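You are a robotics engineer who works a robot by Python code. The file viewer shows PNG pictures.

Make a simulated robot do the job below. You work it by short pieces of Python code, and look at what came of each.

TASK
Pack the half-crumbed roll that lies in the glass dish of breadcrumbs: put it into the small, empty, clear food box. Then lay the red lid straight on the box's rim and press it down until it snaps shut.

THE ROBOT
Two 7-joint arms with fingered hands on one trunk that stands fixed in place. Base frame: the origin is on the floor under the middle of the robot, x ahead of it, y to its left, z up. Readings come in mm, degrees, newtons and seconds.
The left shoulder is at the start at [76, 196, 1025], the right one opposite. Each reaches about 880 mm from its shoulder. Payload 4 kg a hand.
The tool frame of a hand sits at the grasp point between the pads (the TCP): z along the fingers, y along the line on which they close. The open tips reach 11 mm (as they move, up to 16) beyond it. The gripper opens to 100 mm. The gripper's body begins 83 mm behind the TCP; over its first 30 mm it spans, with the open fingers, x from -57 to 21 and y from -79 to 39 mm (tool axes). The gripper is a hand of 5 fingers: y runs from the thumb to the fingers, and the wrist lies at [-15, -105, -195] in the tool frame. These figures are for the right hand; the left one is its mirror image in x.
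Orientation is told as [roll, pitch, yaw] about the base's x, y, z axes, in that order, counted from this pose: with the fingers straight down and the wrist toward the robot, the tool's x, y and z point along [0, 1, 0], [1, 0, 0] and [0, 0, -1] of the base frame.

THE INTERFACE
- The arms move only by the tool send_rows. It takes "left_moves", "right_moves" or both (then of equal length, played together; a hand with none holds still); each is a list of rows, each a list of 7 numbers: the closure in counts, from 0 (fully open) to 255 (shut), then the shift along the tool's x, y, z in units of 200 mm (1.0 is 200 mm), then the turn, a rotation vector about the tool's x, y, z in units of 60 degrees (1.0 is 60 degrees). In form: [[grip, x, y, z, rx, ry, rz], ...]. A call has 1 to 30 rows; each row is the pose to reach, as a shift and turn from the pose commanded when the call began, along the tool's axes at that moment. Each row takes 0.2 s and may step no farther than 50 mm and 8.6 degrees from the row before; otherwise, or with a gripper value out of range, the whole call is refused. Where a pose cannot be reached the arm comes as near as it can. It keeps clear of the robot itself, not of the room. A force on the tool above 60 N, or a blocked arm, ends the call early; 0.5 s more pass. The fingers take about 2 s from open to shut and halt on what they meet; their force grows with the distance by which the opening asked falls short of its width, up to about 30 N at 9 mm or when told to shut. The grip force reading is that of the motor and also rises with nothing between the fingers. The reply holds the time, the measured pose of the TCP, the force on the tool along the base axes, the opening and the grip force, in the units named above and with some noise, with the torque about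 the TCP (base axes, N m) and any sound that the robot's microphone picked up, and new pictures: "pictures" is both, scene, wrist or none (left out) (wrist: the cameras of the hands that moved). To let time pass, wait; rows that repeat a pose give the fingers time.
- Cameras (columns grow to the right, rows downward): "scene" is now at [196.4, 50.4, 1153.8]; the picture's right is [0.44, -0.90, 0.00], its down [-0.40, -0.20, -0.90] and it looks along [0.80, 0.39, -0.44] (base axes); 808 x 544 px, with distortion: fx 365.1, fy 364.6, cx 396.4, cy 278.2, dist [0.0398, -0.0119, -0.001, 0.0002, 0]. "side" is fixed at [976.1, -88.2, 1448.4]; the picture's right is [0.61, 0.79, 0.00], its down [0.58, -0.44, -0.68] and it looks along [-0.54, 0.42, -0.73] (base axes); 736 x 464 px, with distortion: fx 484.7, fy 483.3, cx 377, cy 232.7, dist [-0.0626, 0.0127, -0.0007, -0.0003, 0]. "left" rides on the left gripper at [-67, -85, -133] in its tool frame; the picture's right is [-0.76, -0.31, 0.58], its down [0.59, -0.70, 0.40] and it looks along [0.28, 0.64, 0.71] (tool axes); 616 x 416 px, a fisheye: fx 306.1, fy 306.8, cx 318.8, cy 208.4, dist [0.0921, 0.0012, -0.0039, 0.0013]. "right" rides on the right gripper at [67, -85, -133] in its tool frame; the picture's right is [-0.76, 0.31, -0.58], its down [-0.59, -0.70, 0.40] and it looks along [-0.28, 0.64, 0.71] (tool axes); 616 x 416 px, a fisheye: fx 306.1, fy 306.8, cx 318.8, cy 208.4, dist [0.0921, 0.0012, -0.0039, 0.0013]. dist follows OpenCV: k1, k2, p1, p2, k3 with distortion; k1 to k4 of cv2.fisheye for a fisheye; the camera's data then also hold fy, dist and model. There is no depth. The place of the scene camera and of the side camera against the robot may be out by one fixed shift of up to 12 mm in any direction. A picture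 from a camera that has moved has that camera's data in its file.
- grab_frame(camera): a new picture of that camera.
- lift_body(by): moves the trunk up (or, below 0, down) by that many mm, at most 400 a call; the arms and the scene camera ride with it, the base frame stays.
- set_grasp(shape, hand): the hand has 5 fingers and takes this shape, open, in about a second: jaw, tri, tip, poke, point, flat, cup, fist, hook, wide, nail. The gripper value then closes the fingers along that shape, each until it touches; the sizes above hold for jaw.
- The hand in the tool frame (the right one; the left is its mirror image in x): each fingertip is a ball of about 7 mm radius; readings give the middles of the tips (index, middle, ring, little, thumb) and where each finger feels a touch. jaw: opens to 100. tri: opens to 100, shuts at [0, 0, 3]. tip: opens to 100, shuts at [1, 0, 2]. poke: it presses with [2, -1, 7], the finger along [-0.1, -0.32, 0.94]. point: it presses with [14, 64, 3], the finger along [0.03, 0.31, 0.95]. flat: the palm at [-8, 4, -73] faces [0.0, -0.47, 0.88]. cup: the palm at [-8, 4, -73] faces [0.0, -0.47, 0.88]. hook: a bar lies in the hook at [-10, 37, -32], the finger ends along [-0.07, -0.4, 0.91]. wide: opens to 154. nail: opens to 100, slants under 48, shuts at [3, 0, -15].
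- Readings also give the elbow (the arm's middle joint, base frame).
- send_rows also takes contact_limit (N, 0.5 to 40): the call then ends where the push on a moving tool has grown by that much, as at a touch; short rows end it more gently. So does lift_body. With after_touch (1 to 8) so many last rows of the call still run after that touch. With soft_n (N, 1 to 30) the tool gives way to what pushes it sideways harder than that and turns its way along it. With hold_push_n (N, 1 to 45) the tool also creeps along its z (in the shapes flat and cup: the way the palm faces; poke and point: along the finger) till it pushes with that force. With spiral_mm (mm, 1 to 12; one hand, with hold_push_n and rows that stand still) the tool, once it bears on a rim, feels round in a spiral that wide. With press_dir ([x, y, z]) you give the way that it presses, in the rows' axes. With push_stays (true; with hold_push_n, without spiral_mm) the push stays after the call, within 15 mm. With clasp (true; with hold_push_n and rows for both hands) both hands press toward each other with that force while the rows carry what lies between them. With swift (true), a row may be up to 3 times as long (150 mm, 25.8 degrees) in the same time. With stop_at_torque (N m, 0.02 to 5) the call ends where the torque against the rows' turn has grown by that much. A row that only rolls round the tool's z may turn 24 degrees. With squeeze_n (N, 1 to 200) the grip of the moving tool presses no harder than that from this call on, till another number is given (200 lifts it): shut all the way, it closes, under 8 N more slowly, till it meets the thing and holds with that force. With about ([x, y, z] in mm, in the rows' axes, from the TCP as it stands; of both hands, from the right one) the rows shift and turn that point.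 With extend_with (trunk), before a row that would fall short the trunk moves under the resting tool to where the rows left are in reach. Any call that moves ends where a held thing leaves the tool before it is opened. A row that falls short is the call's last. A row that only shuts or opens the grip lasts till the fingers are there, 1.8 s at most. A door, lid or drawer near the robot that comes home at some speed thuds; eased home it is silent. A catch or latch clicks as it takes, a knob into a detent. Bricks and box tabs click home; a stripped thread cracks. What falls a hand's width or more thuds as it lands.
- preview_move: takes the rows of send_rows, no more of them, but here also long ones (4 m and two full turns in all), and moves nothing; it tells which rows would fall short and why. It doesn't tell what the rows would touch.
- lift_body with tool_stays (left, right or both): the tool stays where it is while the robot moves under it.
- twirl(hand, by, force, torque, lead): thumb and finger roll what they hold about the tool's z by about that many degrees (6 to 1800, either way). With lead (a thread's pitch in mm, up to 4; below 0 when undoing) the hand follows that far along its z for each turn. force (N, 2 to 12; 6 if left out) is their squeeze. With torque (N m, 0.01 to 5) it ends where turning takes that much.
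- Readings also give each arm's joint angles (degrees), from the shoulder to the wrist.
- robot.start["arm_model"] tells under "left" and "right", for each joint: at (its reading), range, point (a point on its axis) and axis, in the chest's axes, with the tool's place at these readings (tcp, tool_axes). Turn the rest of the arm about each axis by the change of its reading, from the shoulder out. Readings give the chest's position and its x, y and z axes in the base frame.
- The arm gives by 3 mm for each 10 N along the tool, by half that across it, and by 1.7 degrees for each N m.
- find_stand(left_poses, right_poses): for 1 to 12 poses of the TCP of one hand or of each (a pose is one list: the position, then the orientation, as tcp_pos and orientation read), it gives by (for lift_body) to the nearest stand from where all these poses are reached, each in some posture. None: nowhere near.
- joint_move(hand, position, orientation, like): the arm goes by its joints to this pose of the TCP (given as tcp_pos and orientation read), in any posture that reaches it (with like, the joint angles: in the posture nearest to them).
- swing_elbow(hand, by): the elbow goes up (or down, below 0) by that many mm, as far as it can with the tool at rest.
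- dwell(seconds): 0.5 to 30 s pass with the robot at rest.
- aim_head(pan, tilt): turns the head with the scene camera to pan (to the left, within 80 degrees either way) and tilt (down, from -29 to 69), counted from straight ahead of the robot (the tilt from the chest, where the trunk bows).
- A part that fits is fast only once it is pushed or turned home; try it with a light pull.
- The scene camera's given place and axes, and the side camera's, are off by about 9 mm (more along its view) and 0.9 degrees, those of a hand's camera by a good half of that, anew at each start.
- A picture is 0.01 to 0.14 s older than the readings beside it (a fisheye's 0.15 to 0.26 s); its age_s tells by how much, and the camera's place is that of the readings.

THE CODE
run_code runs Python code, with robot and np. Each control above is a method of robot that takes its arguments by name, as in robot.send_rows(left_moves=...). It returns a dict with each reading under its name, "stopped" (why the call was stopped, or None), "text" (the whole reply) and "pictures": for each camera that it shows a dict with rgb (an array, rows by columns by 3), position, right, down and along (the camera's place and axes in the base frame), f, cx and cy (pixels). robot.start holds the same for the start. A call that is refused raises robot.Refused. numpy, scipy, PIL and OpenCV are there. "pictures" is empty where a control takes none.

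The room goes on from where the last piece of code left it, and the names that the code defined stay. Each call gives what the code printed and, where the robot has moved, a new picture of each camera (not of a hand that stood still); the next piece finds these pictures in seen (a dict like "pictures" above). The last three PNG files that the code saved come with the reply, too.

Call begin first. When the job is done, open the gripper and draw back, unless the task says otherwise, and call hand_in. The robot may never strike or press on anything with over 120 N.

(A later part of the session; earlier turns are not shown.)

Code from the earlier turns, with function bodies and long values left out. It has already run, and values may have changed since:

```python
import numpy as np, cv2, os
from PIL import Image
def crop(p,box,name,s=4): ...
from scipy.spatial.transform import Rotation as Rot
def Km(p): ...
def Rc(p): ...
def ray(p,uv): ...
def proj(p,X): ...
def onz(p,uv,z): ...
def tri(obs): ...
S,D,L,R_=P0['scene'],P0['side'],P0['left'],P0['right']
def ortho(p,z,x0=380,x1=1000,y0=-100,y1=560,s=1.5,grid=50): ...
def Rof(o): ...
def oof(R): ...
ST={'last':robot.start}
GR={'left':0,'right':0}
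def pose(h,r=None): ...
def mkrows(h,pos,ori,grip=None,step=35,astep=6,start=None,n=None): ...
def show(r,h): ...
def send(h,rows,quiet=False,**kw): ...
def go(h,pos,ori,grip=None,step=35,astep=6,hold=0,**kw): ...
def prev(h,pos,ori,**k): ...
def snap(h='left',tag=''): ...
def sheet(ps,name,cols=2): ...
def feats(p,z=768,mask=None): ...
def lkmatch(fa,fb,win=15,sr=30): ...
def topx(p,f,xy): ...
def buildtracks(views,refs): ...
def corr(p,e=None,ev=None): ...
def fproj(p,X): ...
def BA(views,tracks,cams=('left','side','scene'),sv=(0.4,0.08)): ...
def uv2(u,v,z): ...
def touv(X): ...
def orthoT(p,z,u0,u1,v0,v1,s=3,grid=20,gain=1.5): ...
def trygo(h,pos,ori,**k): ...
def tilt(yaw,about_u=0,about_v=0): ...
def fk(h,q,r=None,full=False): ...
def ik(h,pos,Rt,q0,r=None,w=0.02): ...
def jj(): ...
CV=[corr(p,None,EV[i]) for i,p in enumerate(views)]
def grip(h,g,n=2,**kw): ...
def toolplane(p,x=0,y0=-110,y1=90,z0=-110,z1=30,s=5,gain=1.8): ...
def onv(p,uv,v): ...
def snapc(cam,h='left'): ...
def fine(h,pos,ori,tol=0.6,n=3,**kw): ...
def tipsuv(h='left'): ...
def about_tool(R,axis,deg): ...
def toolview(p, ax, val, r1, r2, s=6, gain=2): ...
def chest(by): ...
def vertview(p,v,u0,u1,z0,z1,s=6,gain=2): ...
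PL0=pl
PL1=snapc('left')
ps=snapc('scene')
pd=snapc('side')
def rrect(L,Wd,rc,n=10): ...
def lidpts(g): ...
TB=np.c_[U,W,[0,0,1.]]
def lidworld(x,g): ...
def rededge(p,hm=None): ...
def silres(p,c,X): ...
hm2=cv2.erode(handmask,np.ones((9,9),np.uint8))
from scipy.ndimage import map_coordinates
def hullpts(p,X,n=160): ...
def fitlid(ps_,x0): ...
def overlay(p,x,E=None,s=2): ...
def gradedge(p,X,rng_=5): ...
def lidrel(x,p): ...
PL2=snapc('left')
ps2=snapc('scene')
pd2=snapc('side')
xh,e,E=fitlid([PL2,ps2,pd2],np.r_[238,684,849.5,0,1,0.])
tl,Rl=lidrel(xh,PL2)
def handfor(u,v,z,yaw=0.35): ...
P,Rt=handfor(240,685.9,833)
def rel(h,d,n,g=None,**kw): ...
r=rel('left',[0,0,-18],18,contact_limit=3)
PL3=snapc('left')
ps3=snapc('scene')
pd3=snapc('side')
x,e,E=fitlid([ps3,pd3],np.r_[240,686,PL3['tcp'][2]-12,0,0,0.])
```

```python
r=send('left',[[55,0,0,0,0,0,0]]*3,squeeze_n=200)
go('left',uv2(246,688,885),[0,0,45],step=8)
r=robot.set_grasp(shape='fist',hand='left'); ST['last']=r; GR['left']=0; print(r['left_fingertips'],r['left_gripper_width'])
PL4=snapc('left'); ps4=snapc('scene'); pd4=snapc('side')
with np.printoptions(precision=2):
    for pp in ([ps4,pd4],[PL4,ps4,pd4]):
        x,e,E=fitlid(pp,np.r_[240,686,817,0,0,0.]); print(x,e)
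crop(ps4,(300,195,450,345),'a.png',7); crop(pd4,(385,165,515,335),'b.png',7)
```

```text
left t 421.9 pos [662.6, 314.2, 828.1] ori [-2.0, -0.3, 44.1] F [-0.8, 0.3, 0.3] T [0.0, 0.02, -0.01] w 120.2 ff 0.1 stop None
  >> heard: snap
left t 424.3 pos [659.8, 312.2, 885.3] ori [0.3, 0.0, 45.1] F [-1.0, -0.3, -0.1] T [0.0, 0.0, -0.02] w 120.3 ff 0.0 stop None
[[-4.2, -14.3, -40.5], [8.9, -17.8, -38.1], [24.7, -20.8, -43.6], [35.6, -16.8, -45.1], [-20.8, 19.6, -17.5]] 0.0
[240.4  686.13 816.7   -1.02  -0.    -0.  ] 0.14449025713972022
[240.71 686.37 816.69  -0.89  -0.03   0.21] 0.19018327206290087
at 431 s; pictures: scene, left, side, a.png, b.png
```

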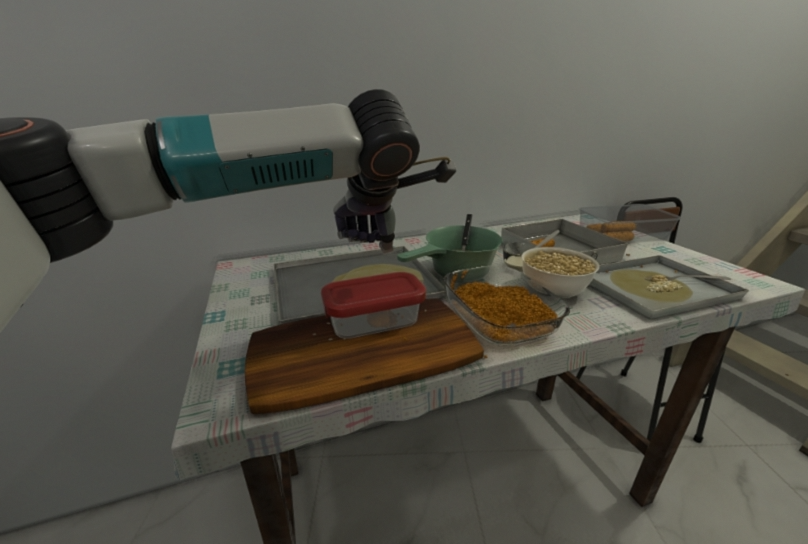

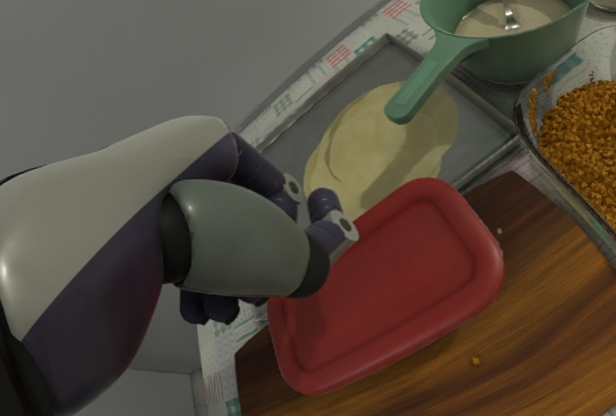

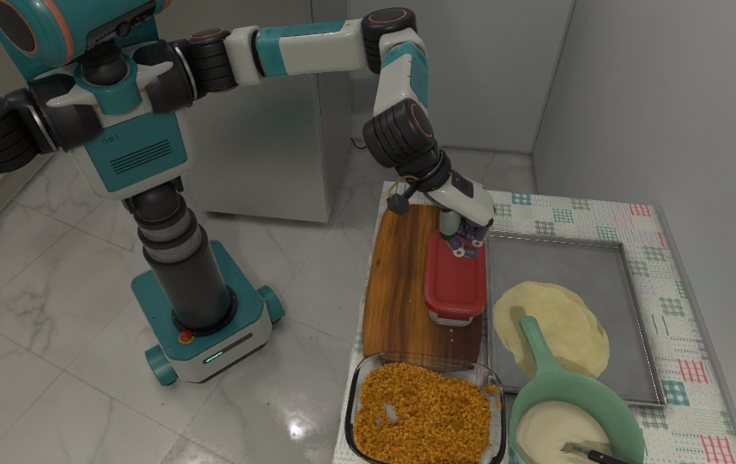

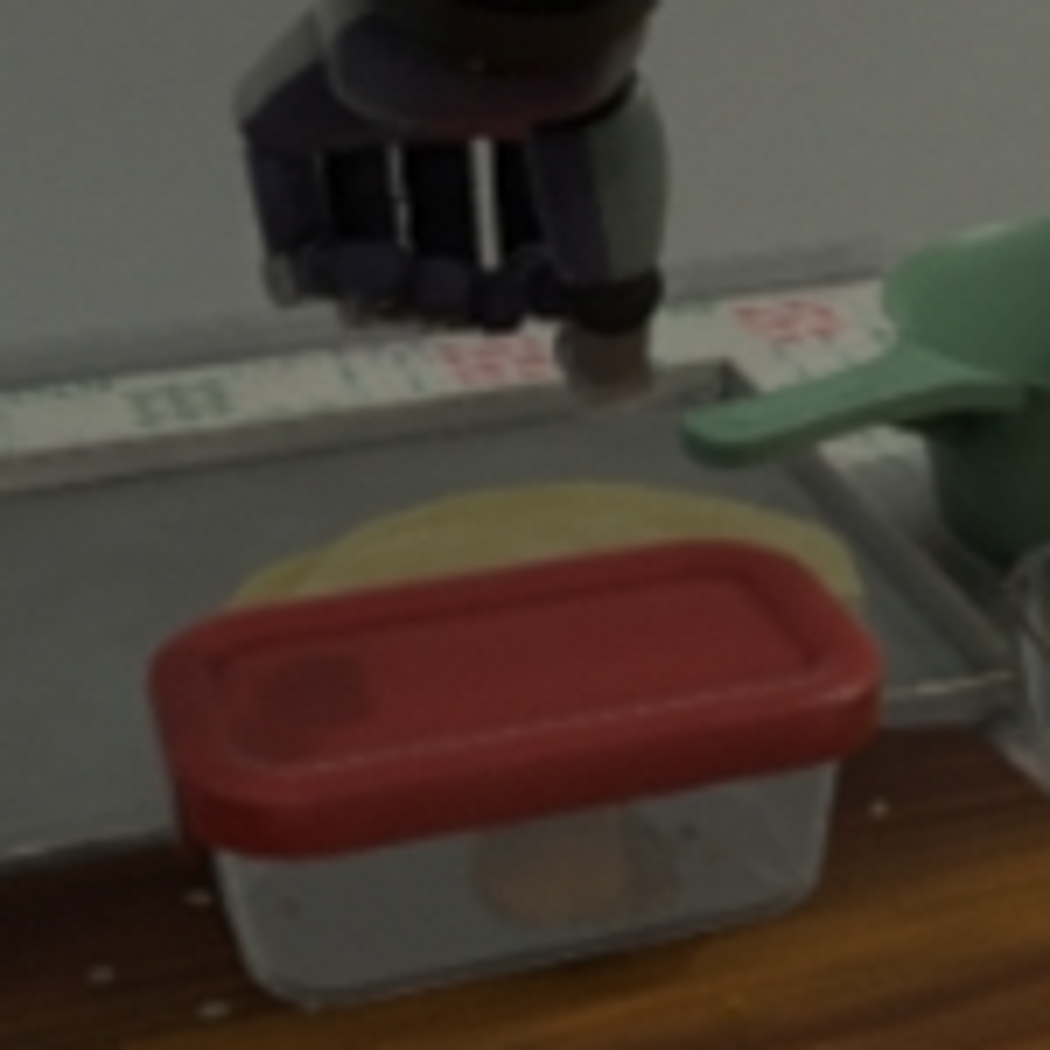

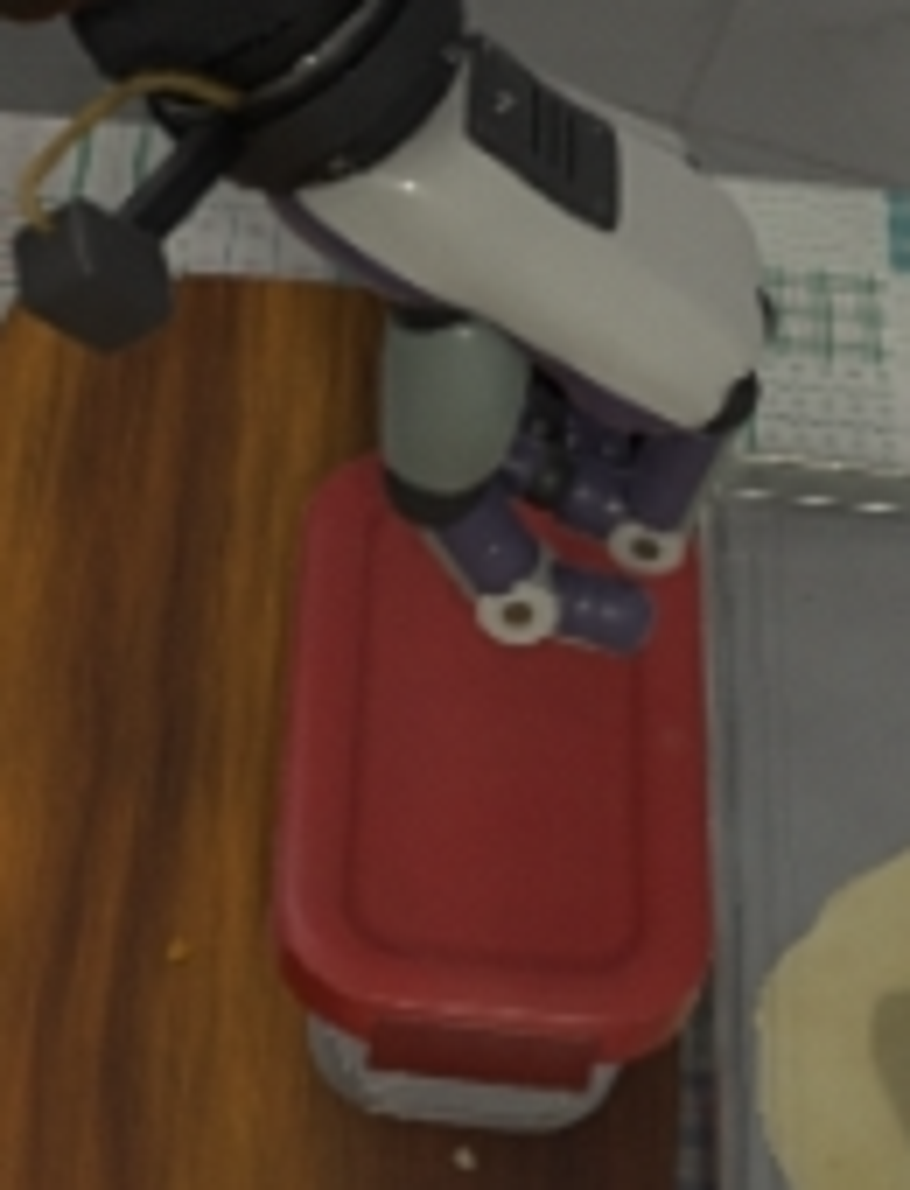

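```python
r=robot.set_grasp(shape='poke',hand='left'); ST['last']=r; GR['left']=0; print(r['left_fingertips'])
O=[0,0,45]
go('left',uv2(238.5,687,850),O,step=10); fine('left',uv2(238.5,687,848),O,tol=1); print(tipsuv())
r=rel('left',[0,0,-18],12,contact_limit=3); print(tipsuv()[0],[l for l in r['text'].split('\n') if 'touch' in l])
for k in range(6):
    r=rel('left',[0,0,-2.5],3,contact_limit=12); print('   z',r['left_tcp_pos'][2],tipsuv()[0],[l for l in r['text'].split('\n') if 'touch' in l or 'heard' in l])
    if r['left_force'][2]>27 or abs(r['left_force'][0])+abs(r['left_force'][1])>14: break
ps4=snapc('scene'); pd4=snapc('side'); show(ST['last'],'left')
with np.printoptions(precision=2): x,e,E=fitlid([ps4,pd4],np.r_[240,686,816,0,0,0.]); print(x,e)
crop(ps4,(300,195,450,345),'a.png',7)
```

```text
[[-3.2, 6.2, 0.8], [10.3, -8.7, -23.4], [23.7, -13.5, -35.3], [36.4, -13.1, -41.2], [-11.7, 1.1, -35.2]]
left t 438.4 pos [655.3, 316.3, 849.4] ori [-0.1, 0.3, 45.1] F [0.5, -0.3, -0.1] T [0.0, 0.0, 0.01] w 0.0 ff 0.0 stop None
  at uvz [237.  686.1 847.1] [-0.3, -0.2, 45.1] F [-0.3, -0.4, -0.4] w 0.0 None
[[240.2 687.9 847.3]
 [227.5 674.7 878.9]
 [213.2 668.  888. ]
 [201.8 669.2 895.1]
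 [244.8 684.  885.6]]
left t 444.0 pos [654.9, 319.0, 838.1] ori [-0.3, -0.2, 45.1] F [0.3, 0.6, 0.4] T [-0.01, 0.0, -0.02] w 0.0 ff 0.0 stop stopped in row 9 (left hand): the force on the tool changed by as much as was asked; the commanded pose now lies on the row's line, as far along as the tool got
[240.  689.7 837.8] ['left_touch: [[-6.4, 4.6, 8.3], -, -, -, -]']
left t 445.5 pos [654.6, 318.6, 838.1] ori [-0.4, -0.4, 45.1] F [1.1, 0.6, 4.9] T [0.01, -0.04, -0.01] w 0.0 ff 0.1 stop None
   z 838.1 [241.  690.9 838.6] ['left_touch: [[-6.2, 5.1, 8.0], -, -, -, -]']
left t 446.7 pos [655.1, 318.7, 837.9] ori [-0.5, -0.5, 45.1] F [0.9, 1.4, 7.9] T [0.04, -0.07, -0.01] w 0.0 ff 0.1 stop None
   z 837.9 [241.4 689.8 838.1] ['left_touch: [[-5.4, 5.7, 8.2], -, -, -, -]']
left t 448.2 pos [655.2, 319.1, 837.7] ori [-0.8, -0.7, 45.2] F [1.8, 0.7, 12.0] T [0.03, -0.1, -0.04] w 0.0 ff 0.0 stop None
   z 837.7 [241.2 690.1 838. ] ['left_touch: [[-6.0, 4.3, 7.6], -, -, -, -]']
left t 449.6 pos [655.4, 319.0, 837.6] ori [-0.7, -0.9, 45.1] F [-0.7, 3.1, 15.0] T [0.01, -0.12, 0.01] w 0.0 ff 0.0 stop None
   z 837.6 [241.4 690.2 837.9] ['left_touch: [[-6.5, 4.5, 8.0], -, -, -, -]']
left t 450.9 pos [655.2, 319.5, 837.1] ori [-1.1, -0.9, 45.1] F [0.3, 2.2, 19.4] T [-0.02, -0.12, 0.02] w 0.0 ff 0.0 stop None
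   z 837.1 [240.9 690.4 837.4] ['left_touch: [[-5.5, 4.2, 8.2], -, -, -, -]']
left t 452.2 pos [655.3, 319.2, 837.1] ori [-1.1, -1.2, 45.2] F [-1.8, 3.2, 22.8] T [0.03, -0.16, 0.04] w 0.0 ff 0.1 stop None
   z 837.1 [241.1 690.3 837.4] ['left_touch: [[-5.7, 3.2, 7.7], -, -, -, -]']
left t 453.3 pos [655.2, 319.1, 837.1] ori [-1.1, -1.2, 45.2] F [-2.4, 2.0, 22.3] T [0.02, -0.12, -0.02] w 0.0 ff 0.1 stop None
[240.57 685.86 816.45  -1.03   0.04   0.05] 0.13806803494639064
at 453 s; pictures: scene, left, side, a.png
```

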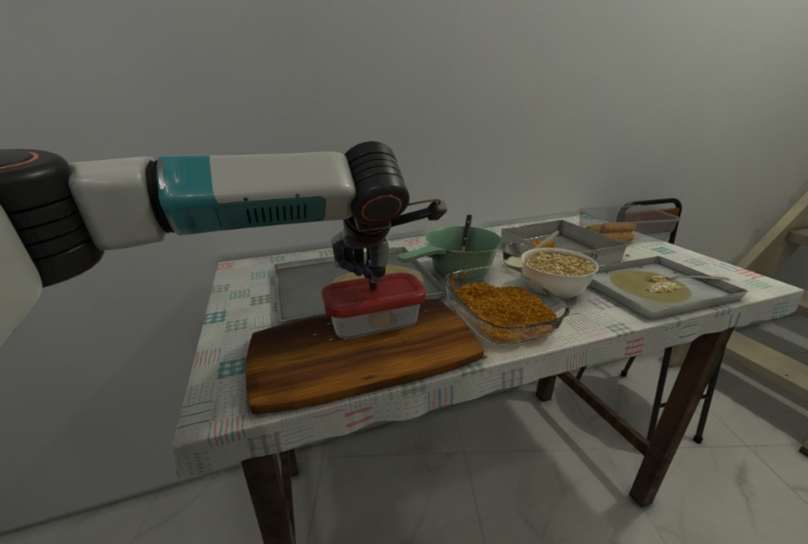

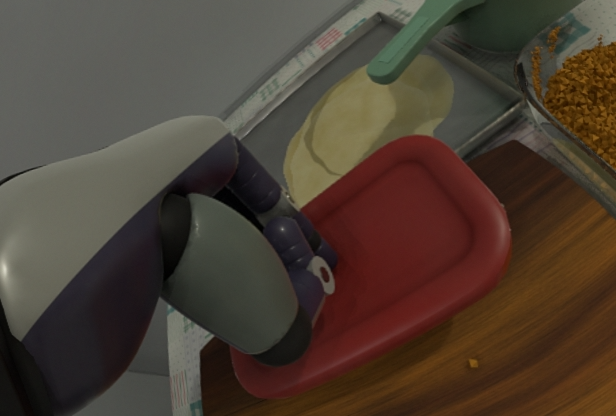

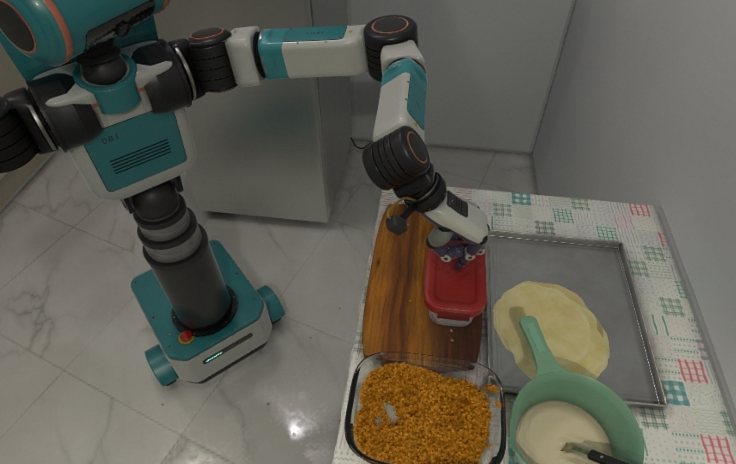

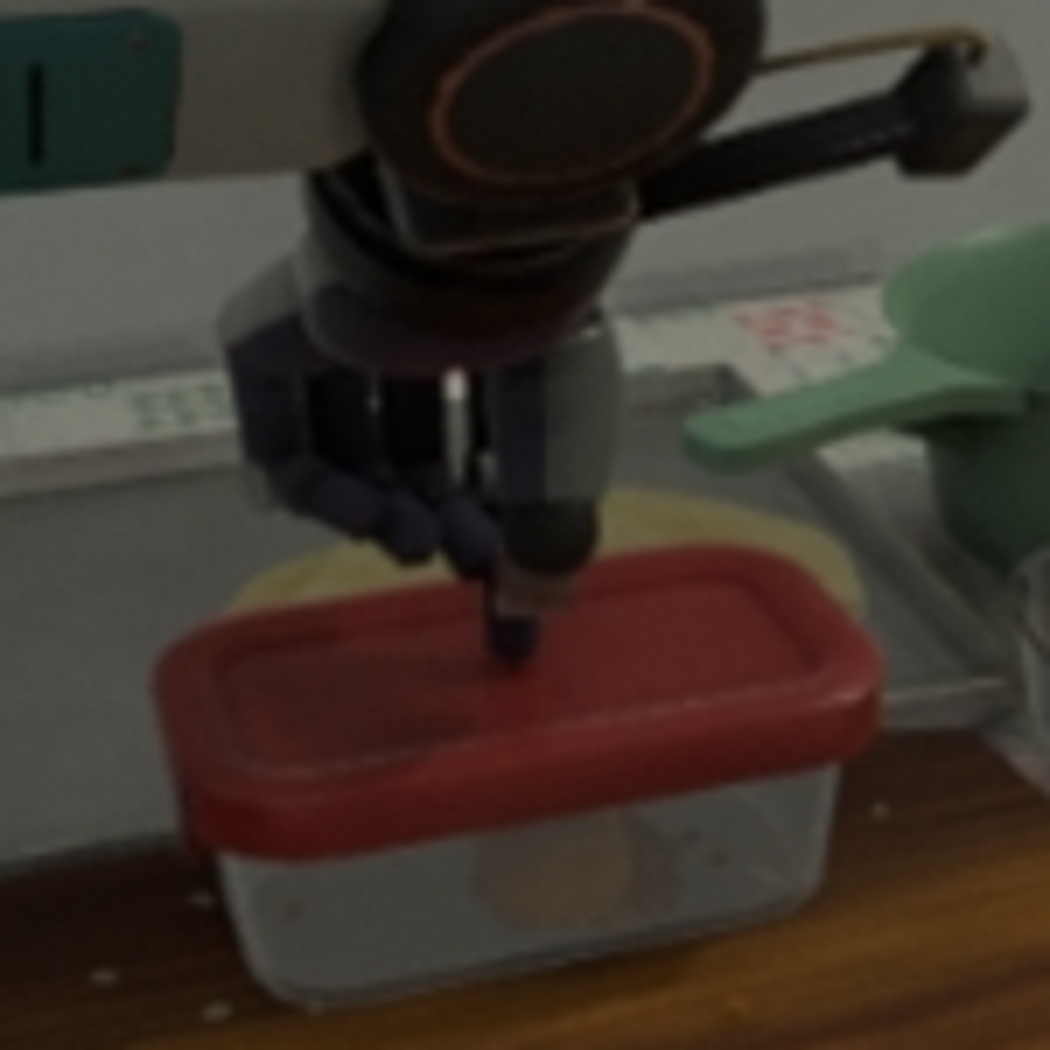

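```python
def heard(r): return [l for l in r['text'].split('\n') if 'heard' in l]
for k in range(6):
    r=rel('left',[0,0,-2.5],3,contact_limit=12,quiet=True); print('   z',r['left_tcp_pos'][2],r['left_force'],heard(r))
    if r['left_force'][2]>36 or abs(r['left_force'][0])+abs(r['left_force'][1])>14: break
r=robot.dwell(seconds=1); ST['last']=r; print(r['left_mean force'],heard(r))
r=rel('left',[0,0,36],9); print(heard(r))
for (u,v) in [(186,686),(294,686),(240,661),(240,710)]:
    go('left',uv2(u-3,v-2.5,849),O,step=15,quiet=True); 
    r=rel('left',[0,0,-18],12,contact_limit=3,quiet=True); z0=r['left_tcp_pos'][2]; print('touch',tipsuv()[0],z0,heard(r))
    r=rel('left',[0,0,-22],15,contact_limit=24,quiet=True); print('  pressed',r['left_tcp_pos'][2],r['left_force'],heard(r))
    r=robot.dwell(seconds=0.5); ST['last']=r; print('  ',r['left_tcp_pos'][2],r['left_mean force'],heard(r))
    r=rel('left',[0,0,28],7,quiet=True); print('  up',r['left_tcp_pos'][2],r['left_force'],heard(r))
```

```text
z 837.3 [1.7, 5.2, 25.6] []
   z 835.2 [5.4, 7.4, 26.4] []
   z 831.2 [0.0, 2.8, 22.6] []
   z 830.6 [0.0, 3.0, 27.0] []
   z 828.7 [0.6, 4.9, 28.4] []
   z 829.1 [1.8, 5.9, 32.9] []
[1.71, 5.11, 31.45] []
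left t 463.2 pos [654.2, 317.9, 844.2] ori [0.0, -0.3, 44.8] F [-0.1, 0.0, -0.4] T [-0.02, 0.01, -0.04] w 0.0 ff 0.1 stop None
[]
touch [186.1 685.6 838. ] 838.2 []
  pressed 838.4 [-1.4, -1.0, 4.8] []
   838.5 [-0.61, -0.82, 4.71] []
  up 865.5 [0.1, -1.0, 0.1] []
touch [295.5 685.5 840.5] 840.2 []
  pressed 838.6 [-1.3, -0.8, 5.0] []
   838.6 [-0.95, -1.18, 4.1] []
  up 863.8 [0.1, 0.8, -0.3] []
touch [238.6 659.9 837.9] 838.1 []
  pressed 838.1 [-1.1, 0.2, 5.3] []
   838.2 [-0.57, -0.95, 4.36] []
  up 864.8 [0.5, 0.1, 0.0] []
touch [239.5 708.3 839.1] 838.9 []
  pressed 839.3 [-2.2, -0.4, 5.6] []
   838.0 [0.45, 0.52, 4.85] []
  up 863.4 [0.0, 0.0, 0.0] []
at 501 s; pictures: scene, left, side
```

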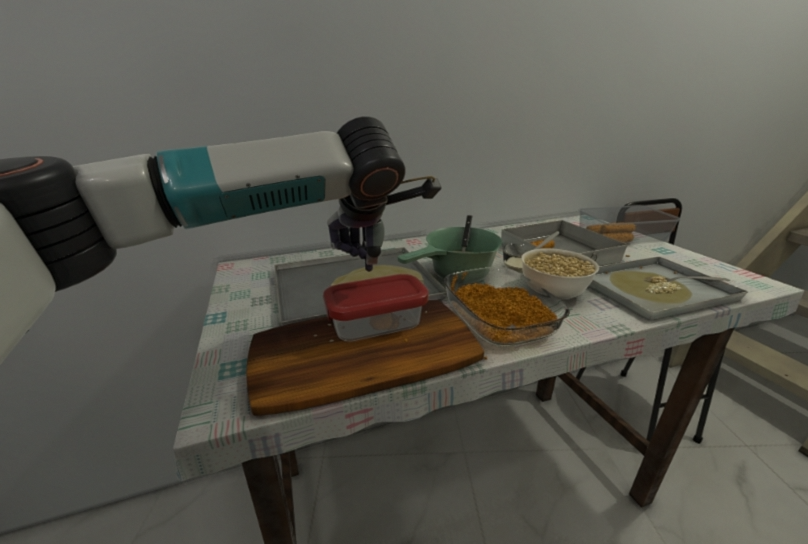

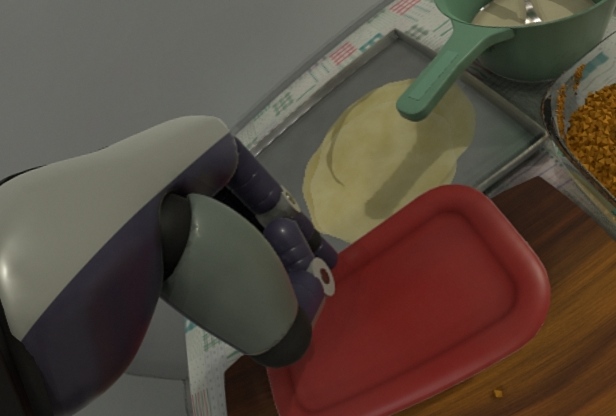

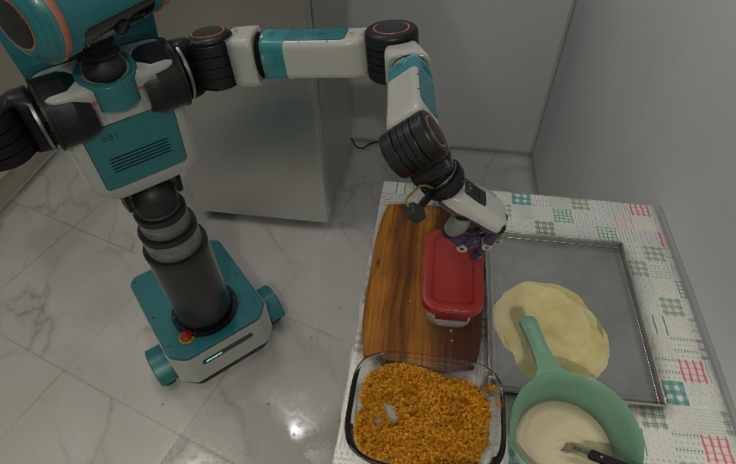

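```python
go('left',uv2(240,690,885),O,step=10)
r=robot.set_grasp(shape='wide',hand='left'); ST['last']=r; GR['left']=0; grip('left',55)
PL5=snapc('left'); ps5=snapc('scene'); pd5=snapc('side')
with np.printoptions(precision=2):
    x=np.r_[242,682,816.5,0,0,0.]
    for pp in ([ps5,pd5],[PL5,ps5,pd5]):
        x,e,E=fitlid(pp,x); print(x,e)
    print('bias at rest',fitlid([CV[14],CV[15]],np.r_[112,578,765.5,0,0,0.])[0])
xl=x.copy()
yw=45+xl[5]; Rg=Rof([0,0,yw]); Pg=uv2(xl[0],xl[1],0)+Rg@np.array([-5,2.5,0]); Pg[2]=827.5
go('left',Pg+[0,0,22],Rg,step=10); fine('left',Pg+[0,0,20],Rg,tol=1)
r=go('left',Pg,Rg,step=3,contact_limit=3); print(tipsuv())
r=send('left',[[125,0,0,0,0,0,0]]*4,squeeze_n=8); print([l for l in r['text'].split('\n') if 'touch' in l or 'left_mean' in l])
pa=snapc('scene'); da=snapc('side')
crop(pa,(300,235,450,355),'a.png',7)
```

```text
left t 506.0 pos [656.2, 318.9, 884.1] ori [0.1, 0.2, 45.3] F [0.5, -0.1, -0.3] T [0.0, 0.02, 0.0] w 0.0 ff 0.1 stop None
left t 509.5 pos [655.8, 318.6, 884.4] ori [0.1, 0.2, 45.3] F [1.0, 0.2, 0.3] T [-0.01, -0.01, 0.0] w 119.4 ff 0.0 stop None
[242.64 681.68 816.62  -1.14  -0.19   0.38] 0.17918295365209616
[243.04 681.7  816.82  -0.93  -0.16   0.46] 0.17424842794689446
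bias at rest [112.23 577.88 765.87  -0.12  -0.2   -0.22]
left t 517.0 pos [661.6, 306.8, 850.3] ori [0.2, 0.2, 45.3] F [-0.1, 1.0, 0.0] T [-0.01, 0.0, -0.01] w 120.0 ff 0.0 stop None
  at uvz [246.3 684.4 847.6] [0.2, 0.2, 45.7] F [0.2, 0.3, -0.5] w 120.0 None
left t 522.3 pos [658.4, 307.4, 828.0] ori [0.2, 0.3, 45.2] F [-0.4, -0.8, 0.3] T [0.0, 0.0, 0.0] w 120.0 ff 0.1 stop None
[[254.3 749.1 833.1]
 [236.5 749.2 830.1]
 [221.3 751.1 833.7]
 [203.9 745.9 856.2]
 [248.1 614.7 831. ]]
left t 524.5 pos [659.0, 307.7, 829.3] ori [-0.1, 0.0, 45.2] F [-0.3, 1.0, 2.3] T [-0.08, 0.05, -0.02] w 95.7 ff 7.4 stop None
['left_mean force: [0.15, 0.21, 0.62]', 'left_touch: [[-5.4, 45.1, -6.1], [11.3, 45.4, 3.4], [27.3, 44.0, -2.5], -, [0.4, -52.5, -0.3]]']
at 526 s; pictures: scene, left, side, a.png
```

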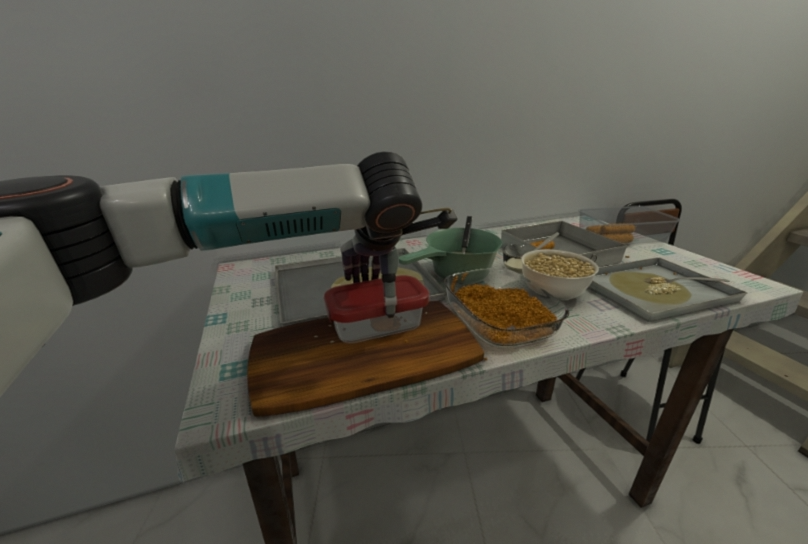

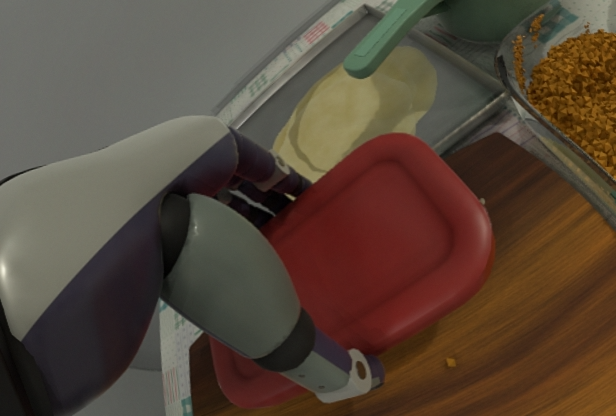

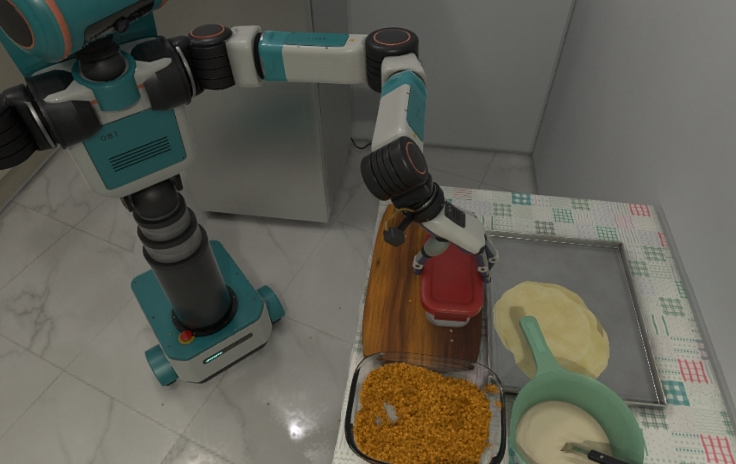

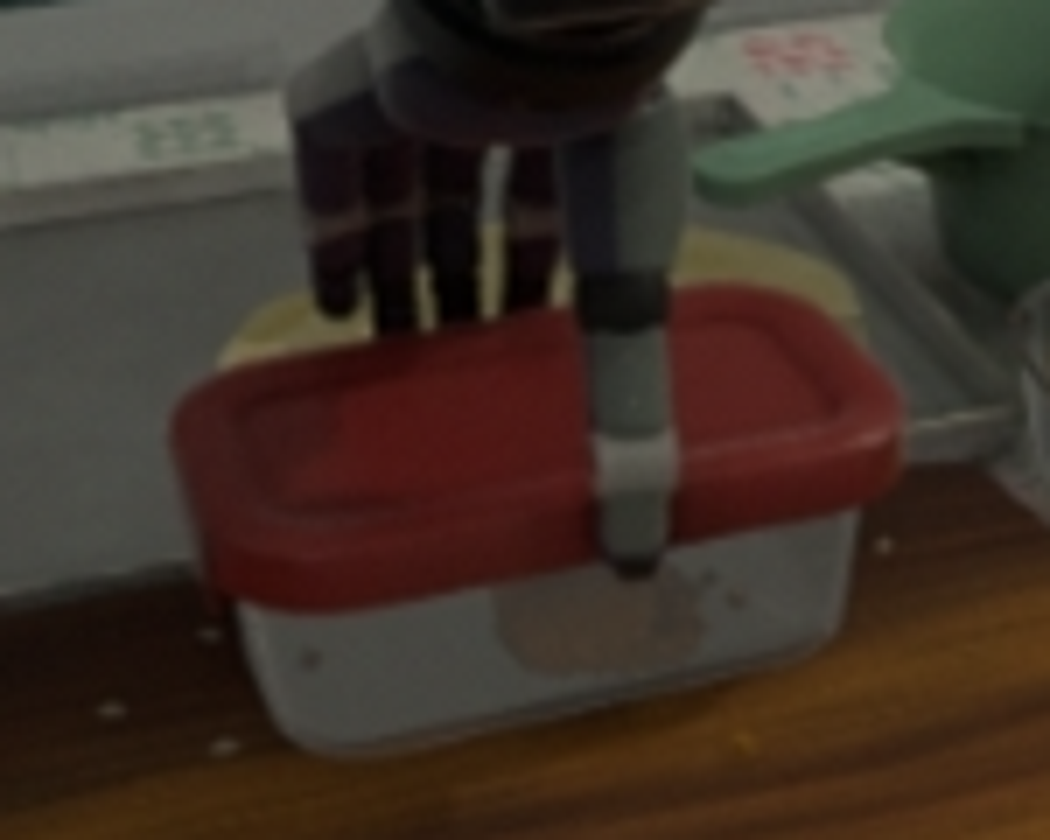

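```python
r=rel('left',[0,0,8],8); print(heard(r))
r=robot.dwell(seconds=1.5); ST['last']=r; print(r['left_mean force'],heard(r))
pb=snapc('scene'); db=snapc('side')
with np.printoptions(precision=2): print(fitlid([pb,db],np.r_[xl[:2],824,0,0,0])[0])
sheet([vertview(p,643,140,350,750,850,s=5,gain=2.2) for p in (pa,pb)],'a.png',1)
```

```text
left t 527.6 pos [660.1, 307.6, 835.0] ori [0.0, -0.1, 45.2] F [0.6, 0.2, -2.3] T [0.03, -0.02, 0.01] w 95.8 ff 8.6 stop None
[]
[0.08, -0.13, -1.61] []
[242.31 679.46 822.88  -0.71   1.83   1.32]
at 530 s; pictures: scene, left, side, a.png
```

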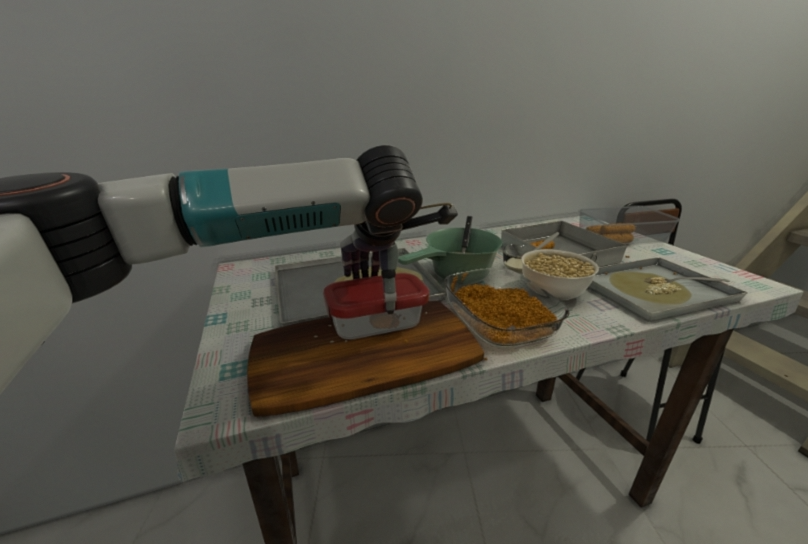

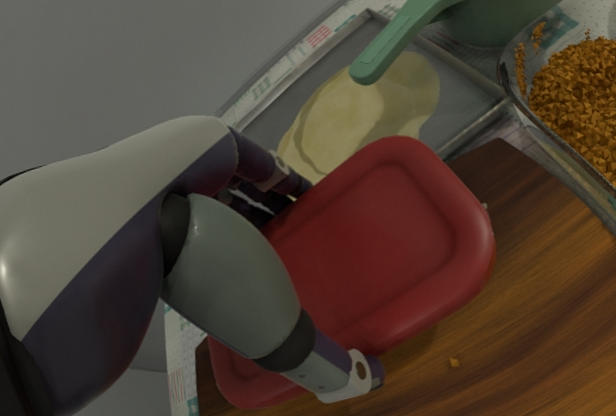

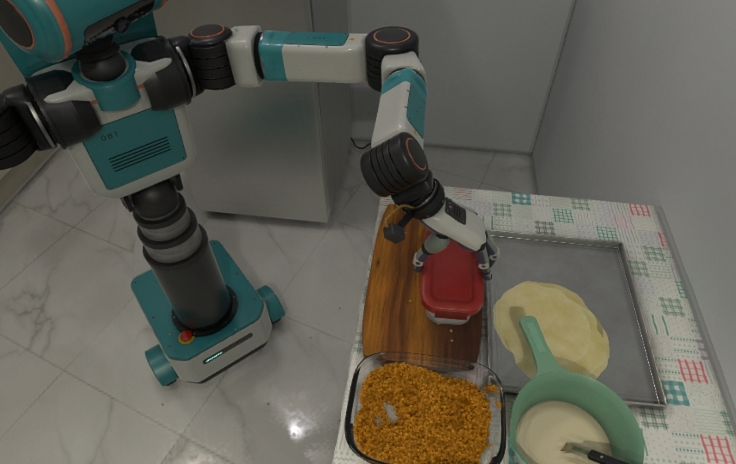

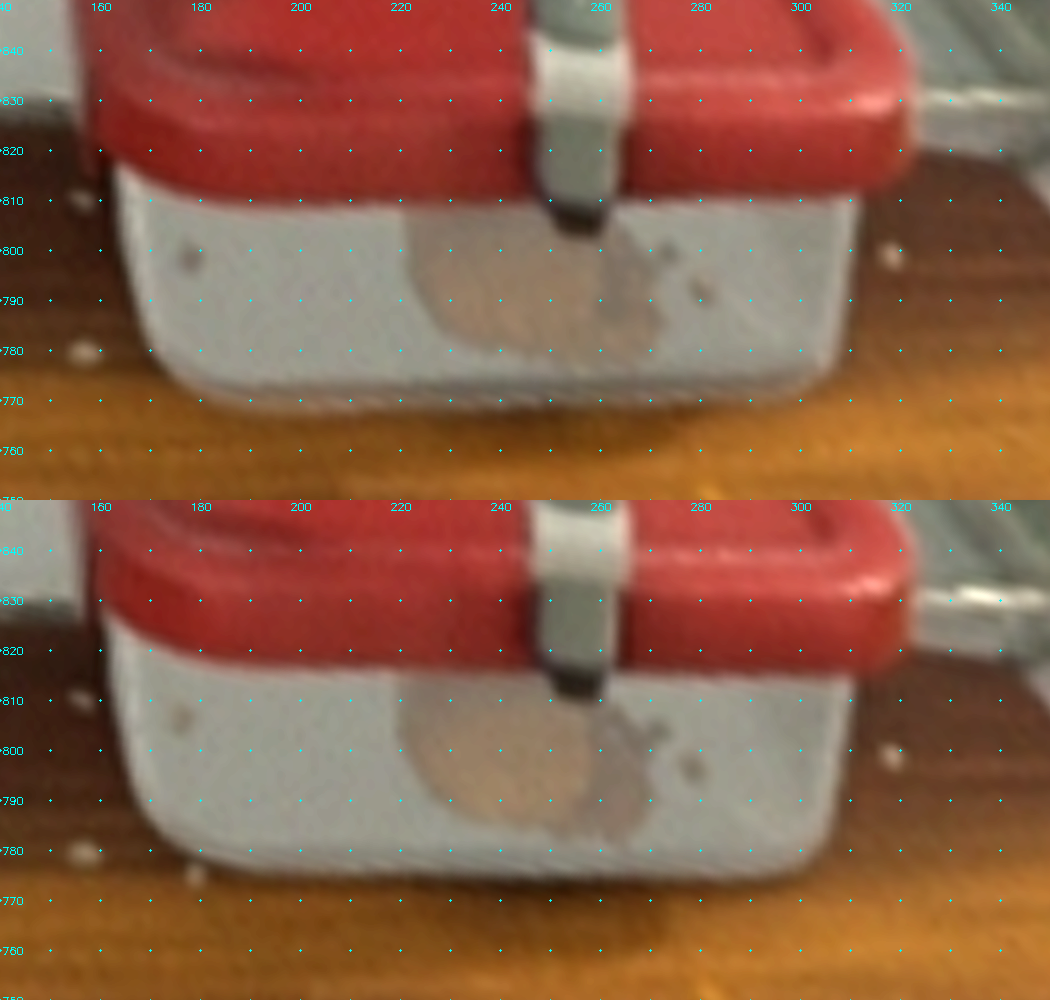

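```python
rel('left',[-2,5,0],4)
r=rel('left',[0,0,-14],14,contact_limit=4); print(heard(r),touv(r['left_tcp_pos']))
r=send('left',[[45,0,0,0,0,0,0]]*3,squeeze_n=200); print(heard(r))
r=go('left',uv2(245,686,900),[0,0,45],step=8); print(heard(r))
r=grip('left',0)
PL6=snapc('left')
trygo('left',uv2(100,600,960),[0,0,30],step=25); r=robot.set_grasp(shape='jaw',hand='left'); ST['last']=r
trygo('left',[420,430,1000],[0,0,20],step=25); jj()
r=robot.dwell(seconds=2); ST['last']=r; print(heard(r))
pe=snapc('scene'); de=snapc('side')
with np.printoptions(precision=2): print(fitlid([pe,de],np.r_[240.5,685,816.6,0,0,0])[0])
crop(pe,(230,220,620,430),'a.png',3.5)
sheet([D['rgb'][170:,330:690],de['rgb'][170:,330:690]],'b.png'); Image.open('b.png').resize((1440,588),Image.BICUBIC).save('b.png')
```

```text
left t 531.4 pos [662.0, 312.9, 836.4] ori [0.0, -0.1, 45.2] F [0.5, -0.8, -2.7] T [-0.02, -0.03, 0.02] w 95.8 ff 8.4 stop None
left t 534.1 pos [662.5, 311.5, 828.6] ori [0.0, 0.1, 45.2] F [0.3, 1.3, 1.3] T [-0.07, 0.01, 0.0] w 95.7 ff 8.3 stop stopped in row 11 (left hand): the force on the tool changed by as much as was asked; the commanded pose now lies on the row's line, as far along as the tool got
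[] [248.2 688.7 828.6]
left t 536.0 pos [662.5, 312.9, 827.1] ori [0.0, -0.1, 45.2] F [-0.7, -0.5, -0.5] T [-0.01, 0.0, 0.0] w 126.9 ff 0.0 stop None
[]
left t 538.4 pos [657.2, 310.6, 902.0] ori [0.0, 0.0, 45.2] F [-0.6, 0.1, -0.1] T [-0.03, 0.05, -0.02] w 126.9 ff 0.0 stop None
[]
left t 539.6 pos [657.2, 310.5, 901.9] ori [0.0, -0.1, 45.2] F [-0.2, 0.8, 1.1] T [-0.01, 0.02, 0.01] w 153.2 ff 0.0 stop None
left t 542.2 pos [496.6, 353.3, 958.7] ori [0.0, 0.3, 29.9] F [0.1, -0.9, -0.1] T [-0.01, 0.03, 0.02] w 153.2 ff 0.1 stop None
left t 544.7 pos [418.7, 431.0, 1000.9] ori [-0.2, 0.0, 20.0] F [-0.1, 0.4, -0.5] T [0.0, 0.0, 0.02] w 99.4 ff 0.0 stop None
   q [122.7, 93.2, -71.2, 122.8, 82.5, -98.7, 45.1] elbow [88.4, 540.8, 1015.6] chest [63.3, 0.1, 1006.0]
[]
[241.38 684.87 816.53  -1.07  -0.05   1.18]
at 548 s; pictures: scene, left, side, a.png, b.png
```

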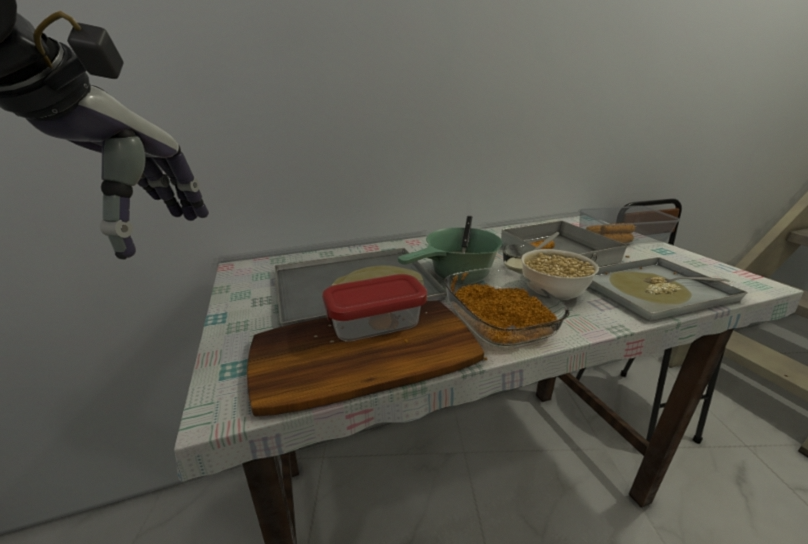

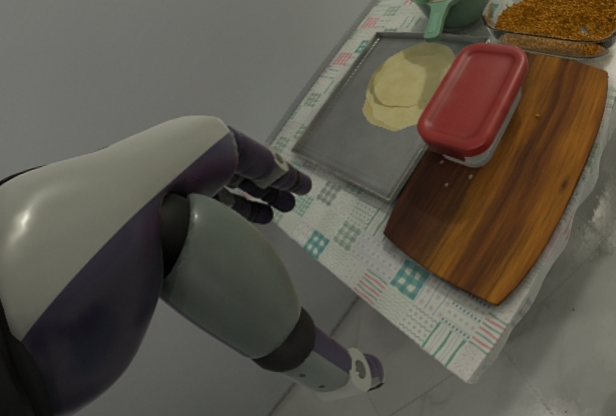

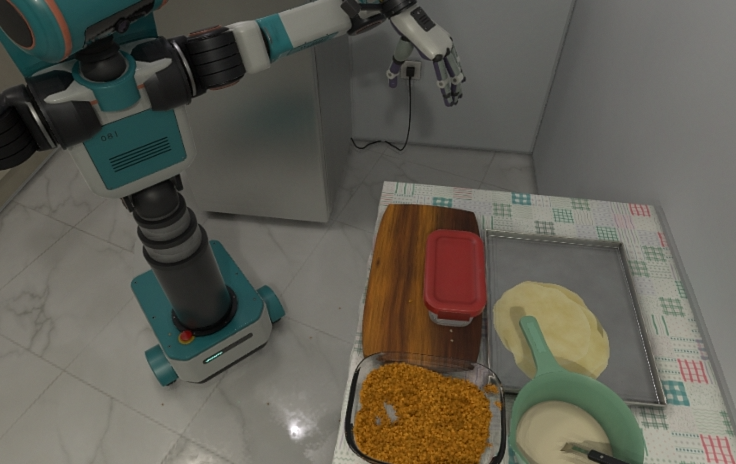

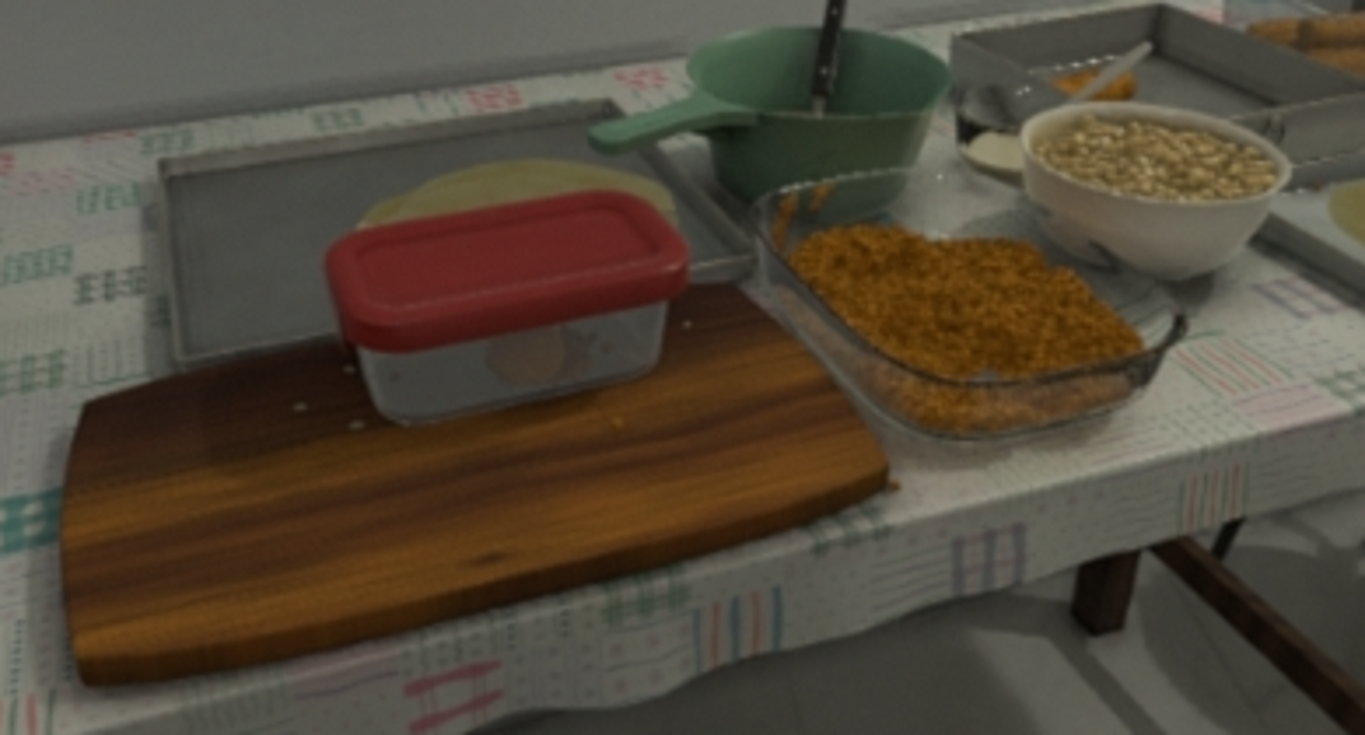

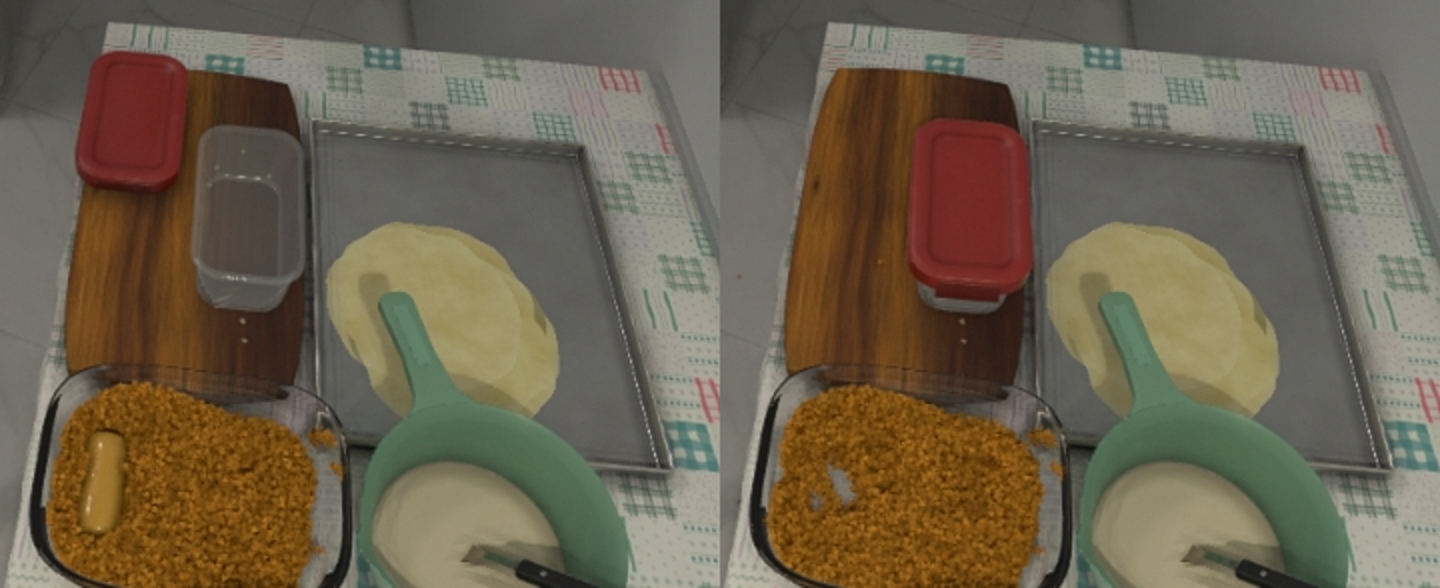

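Request:
hand_in()

```text
Handed in.
```

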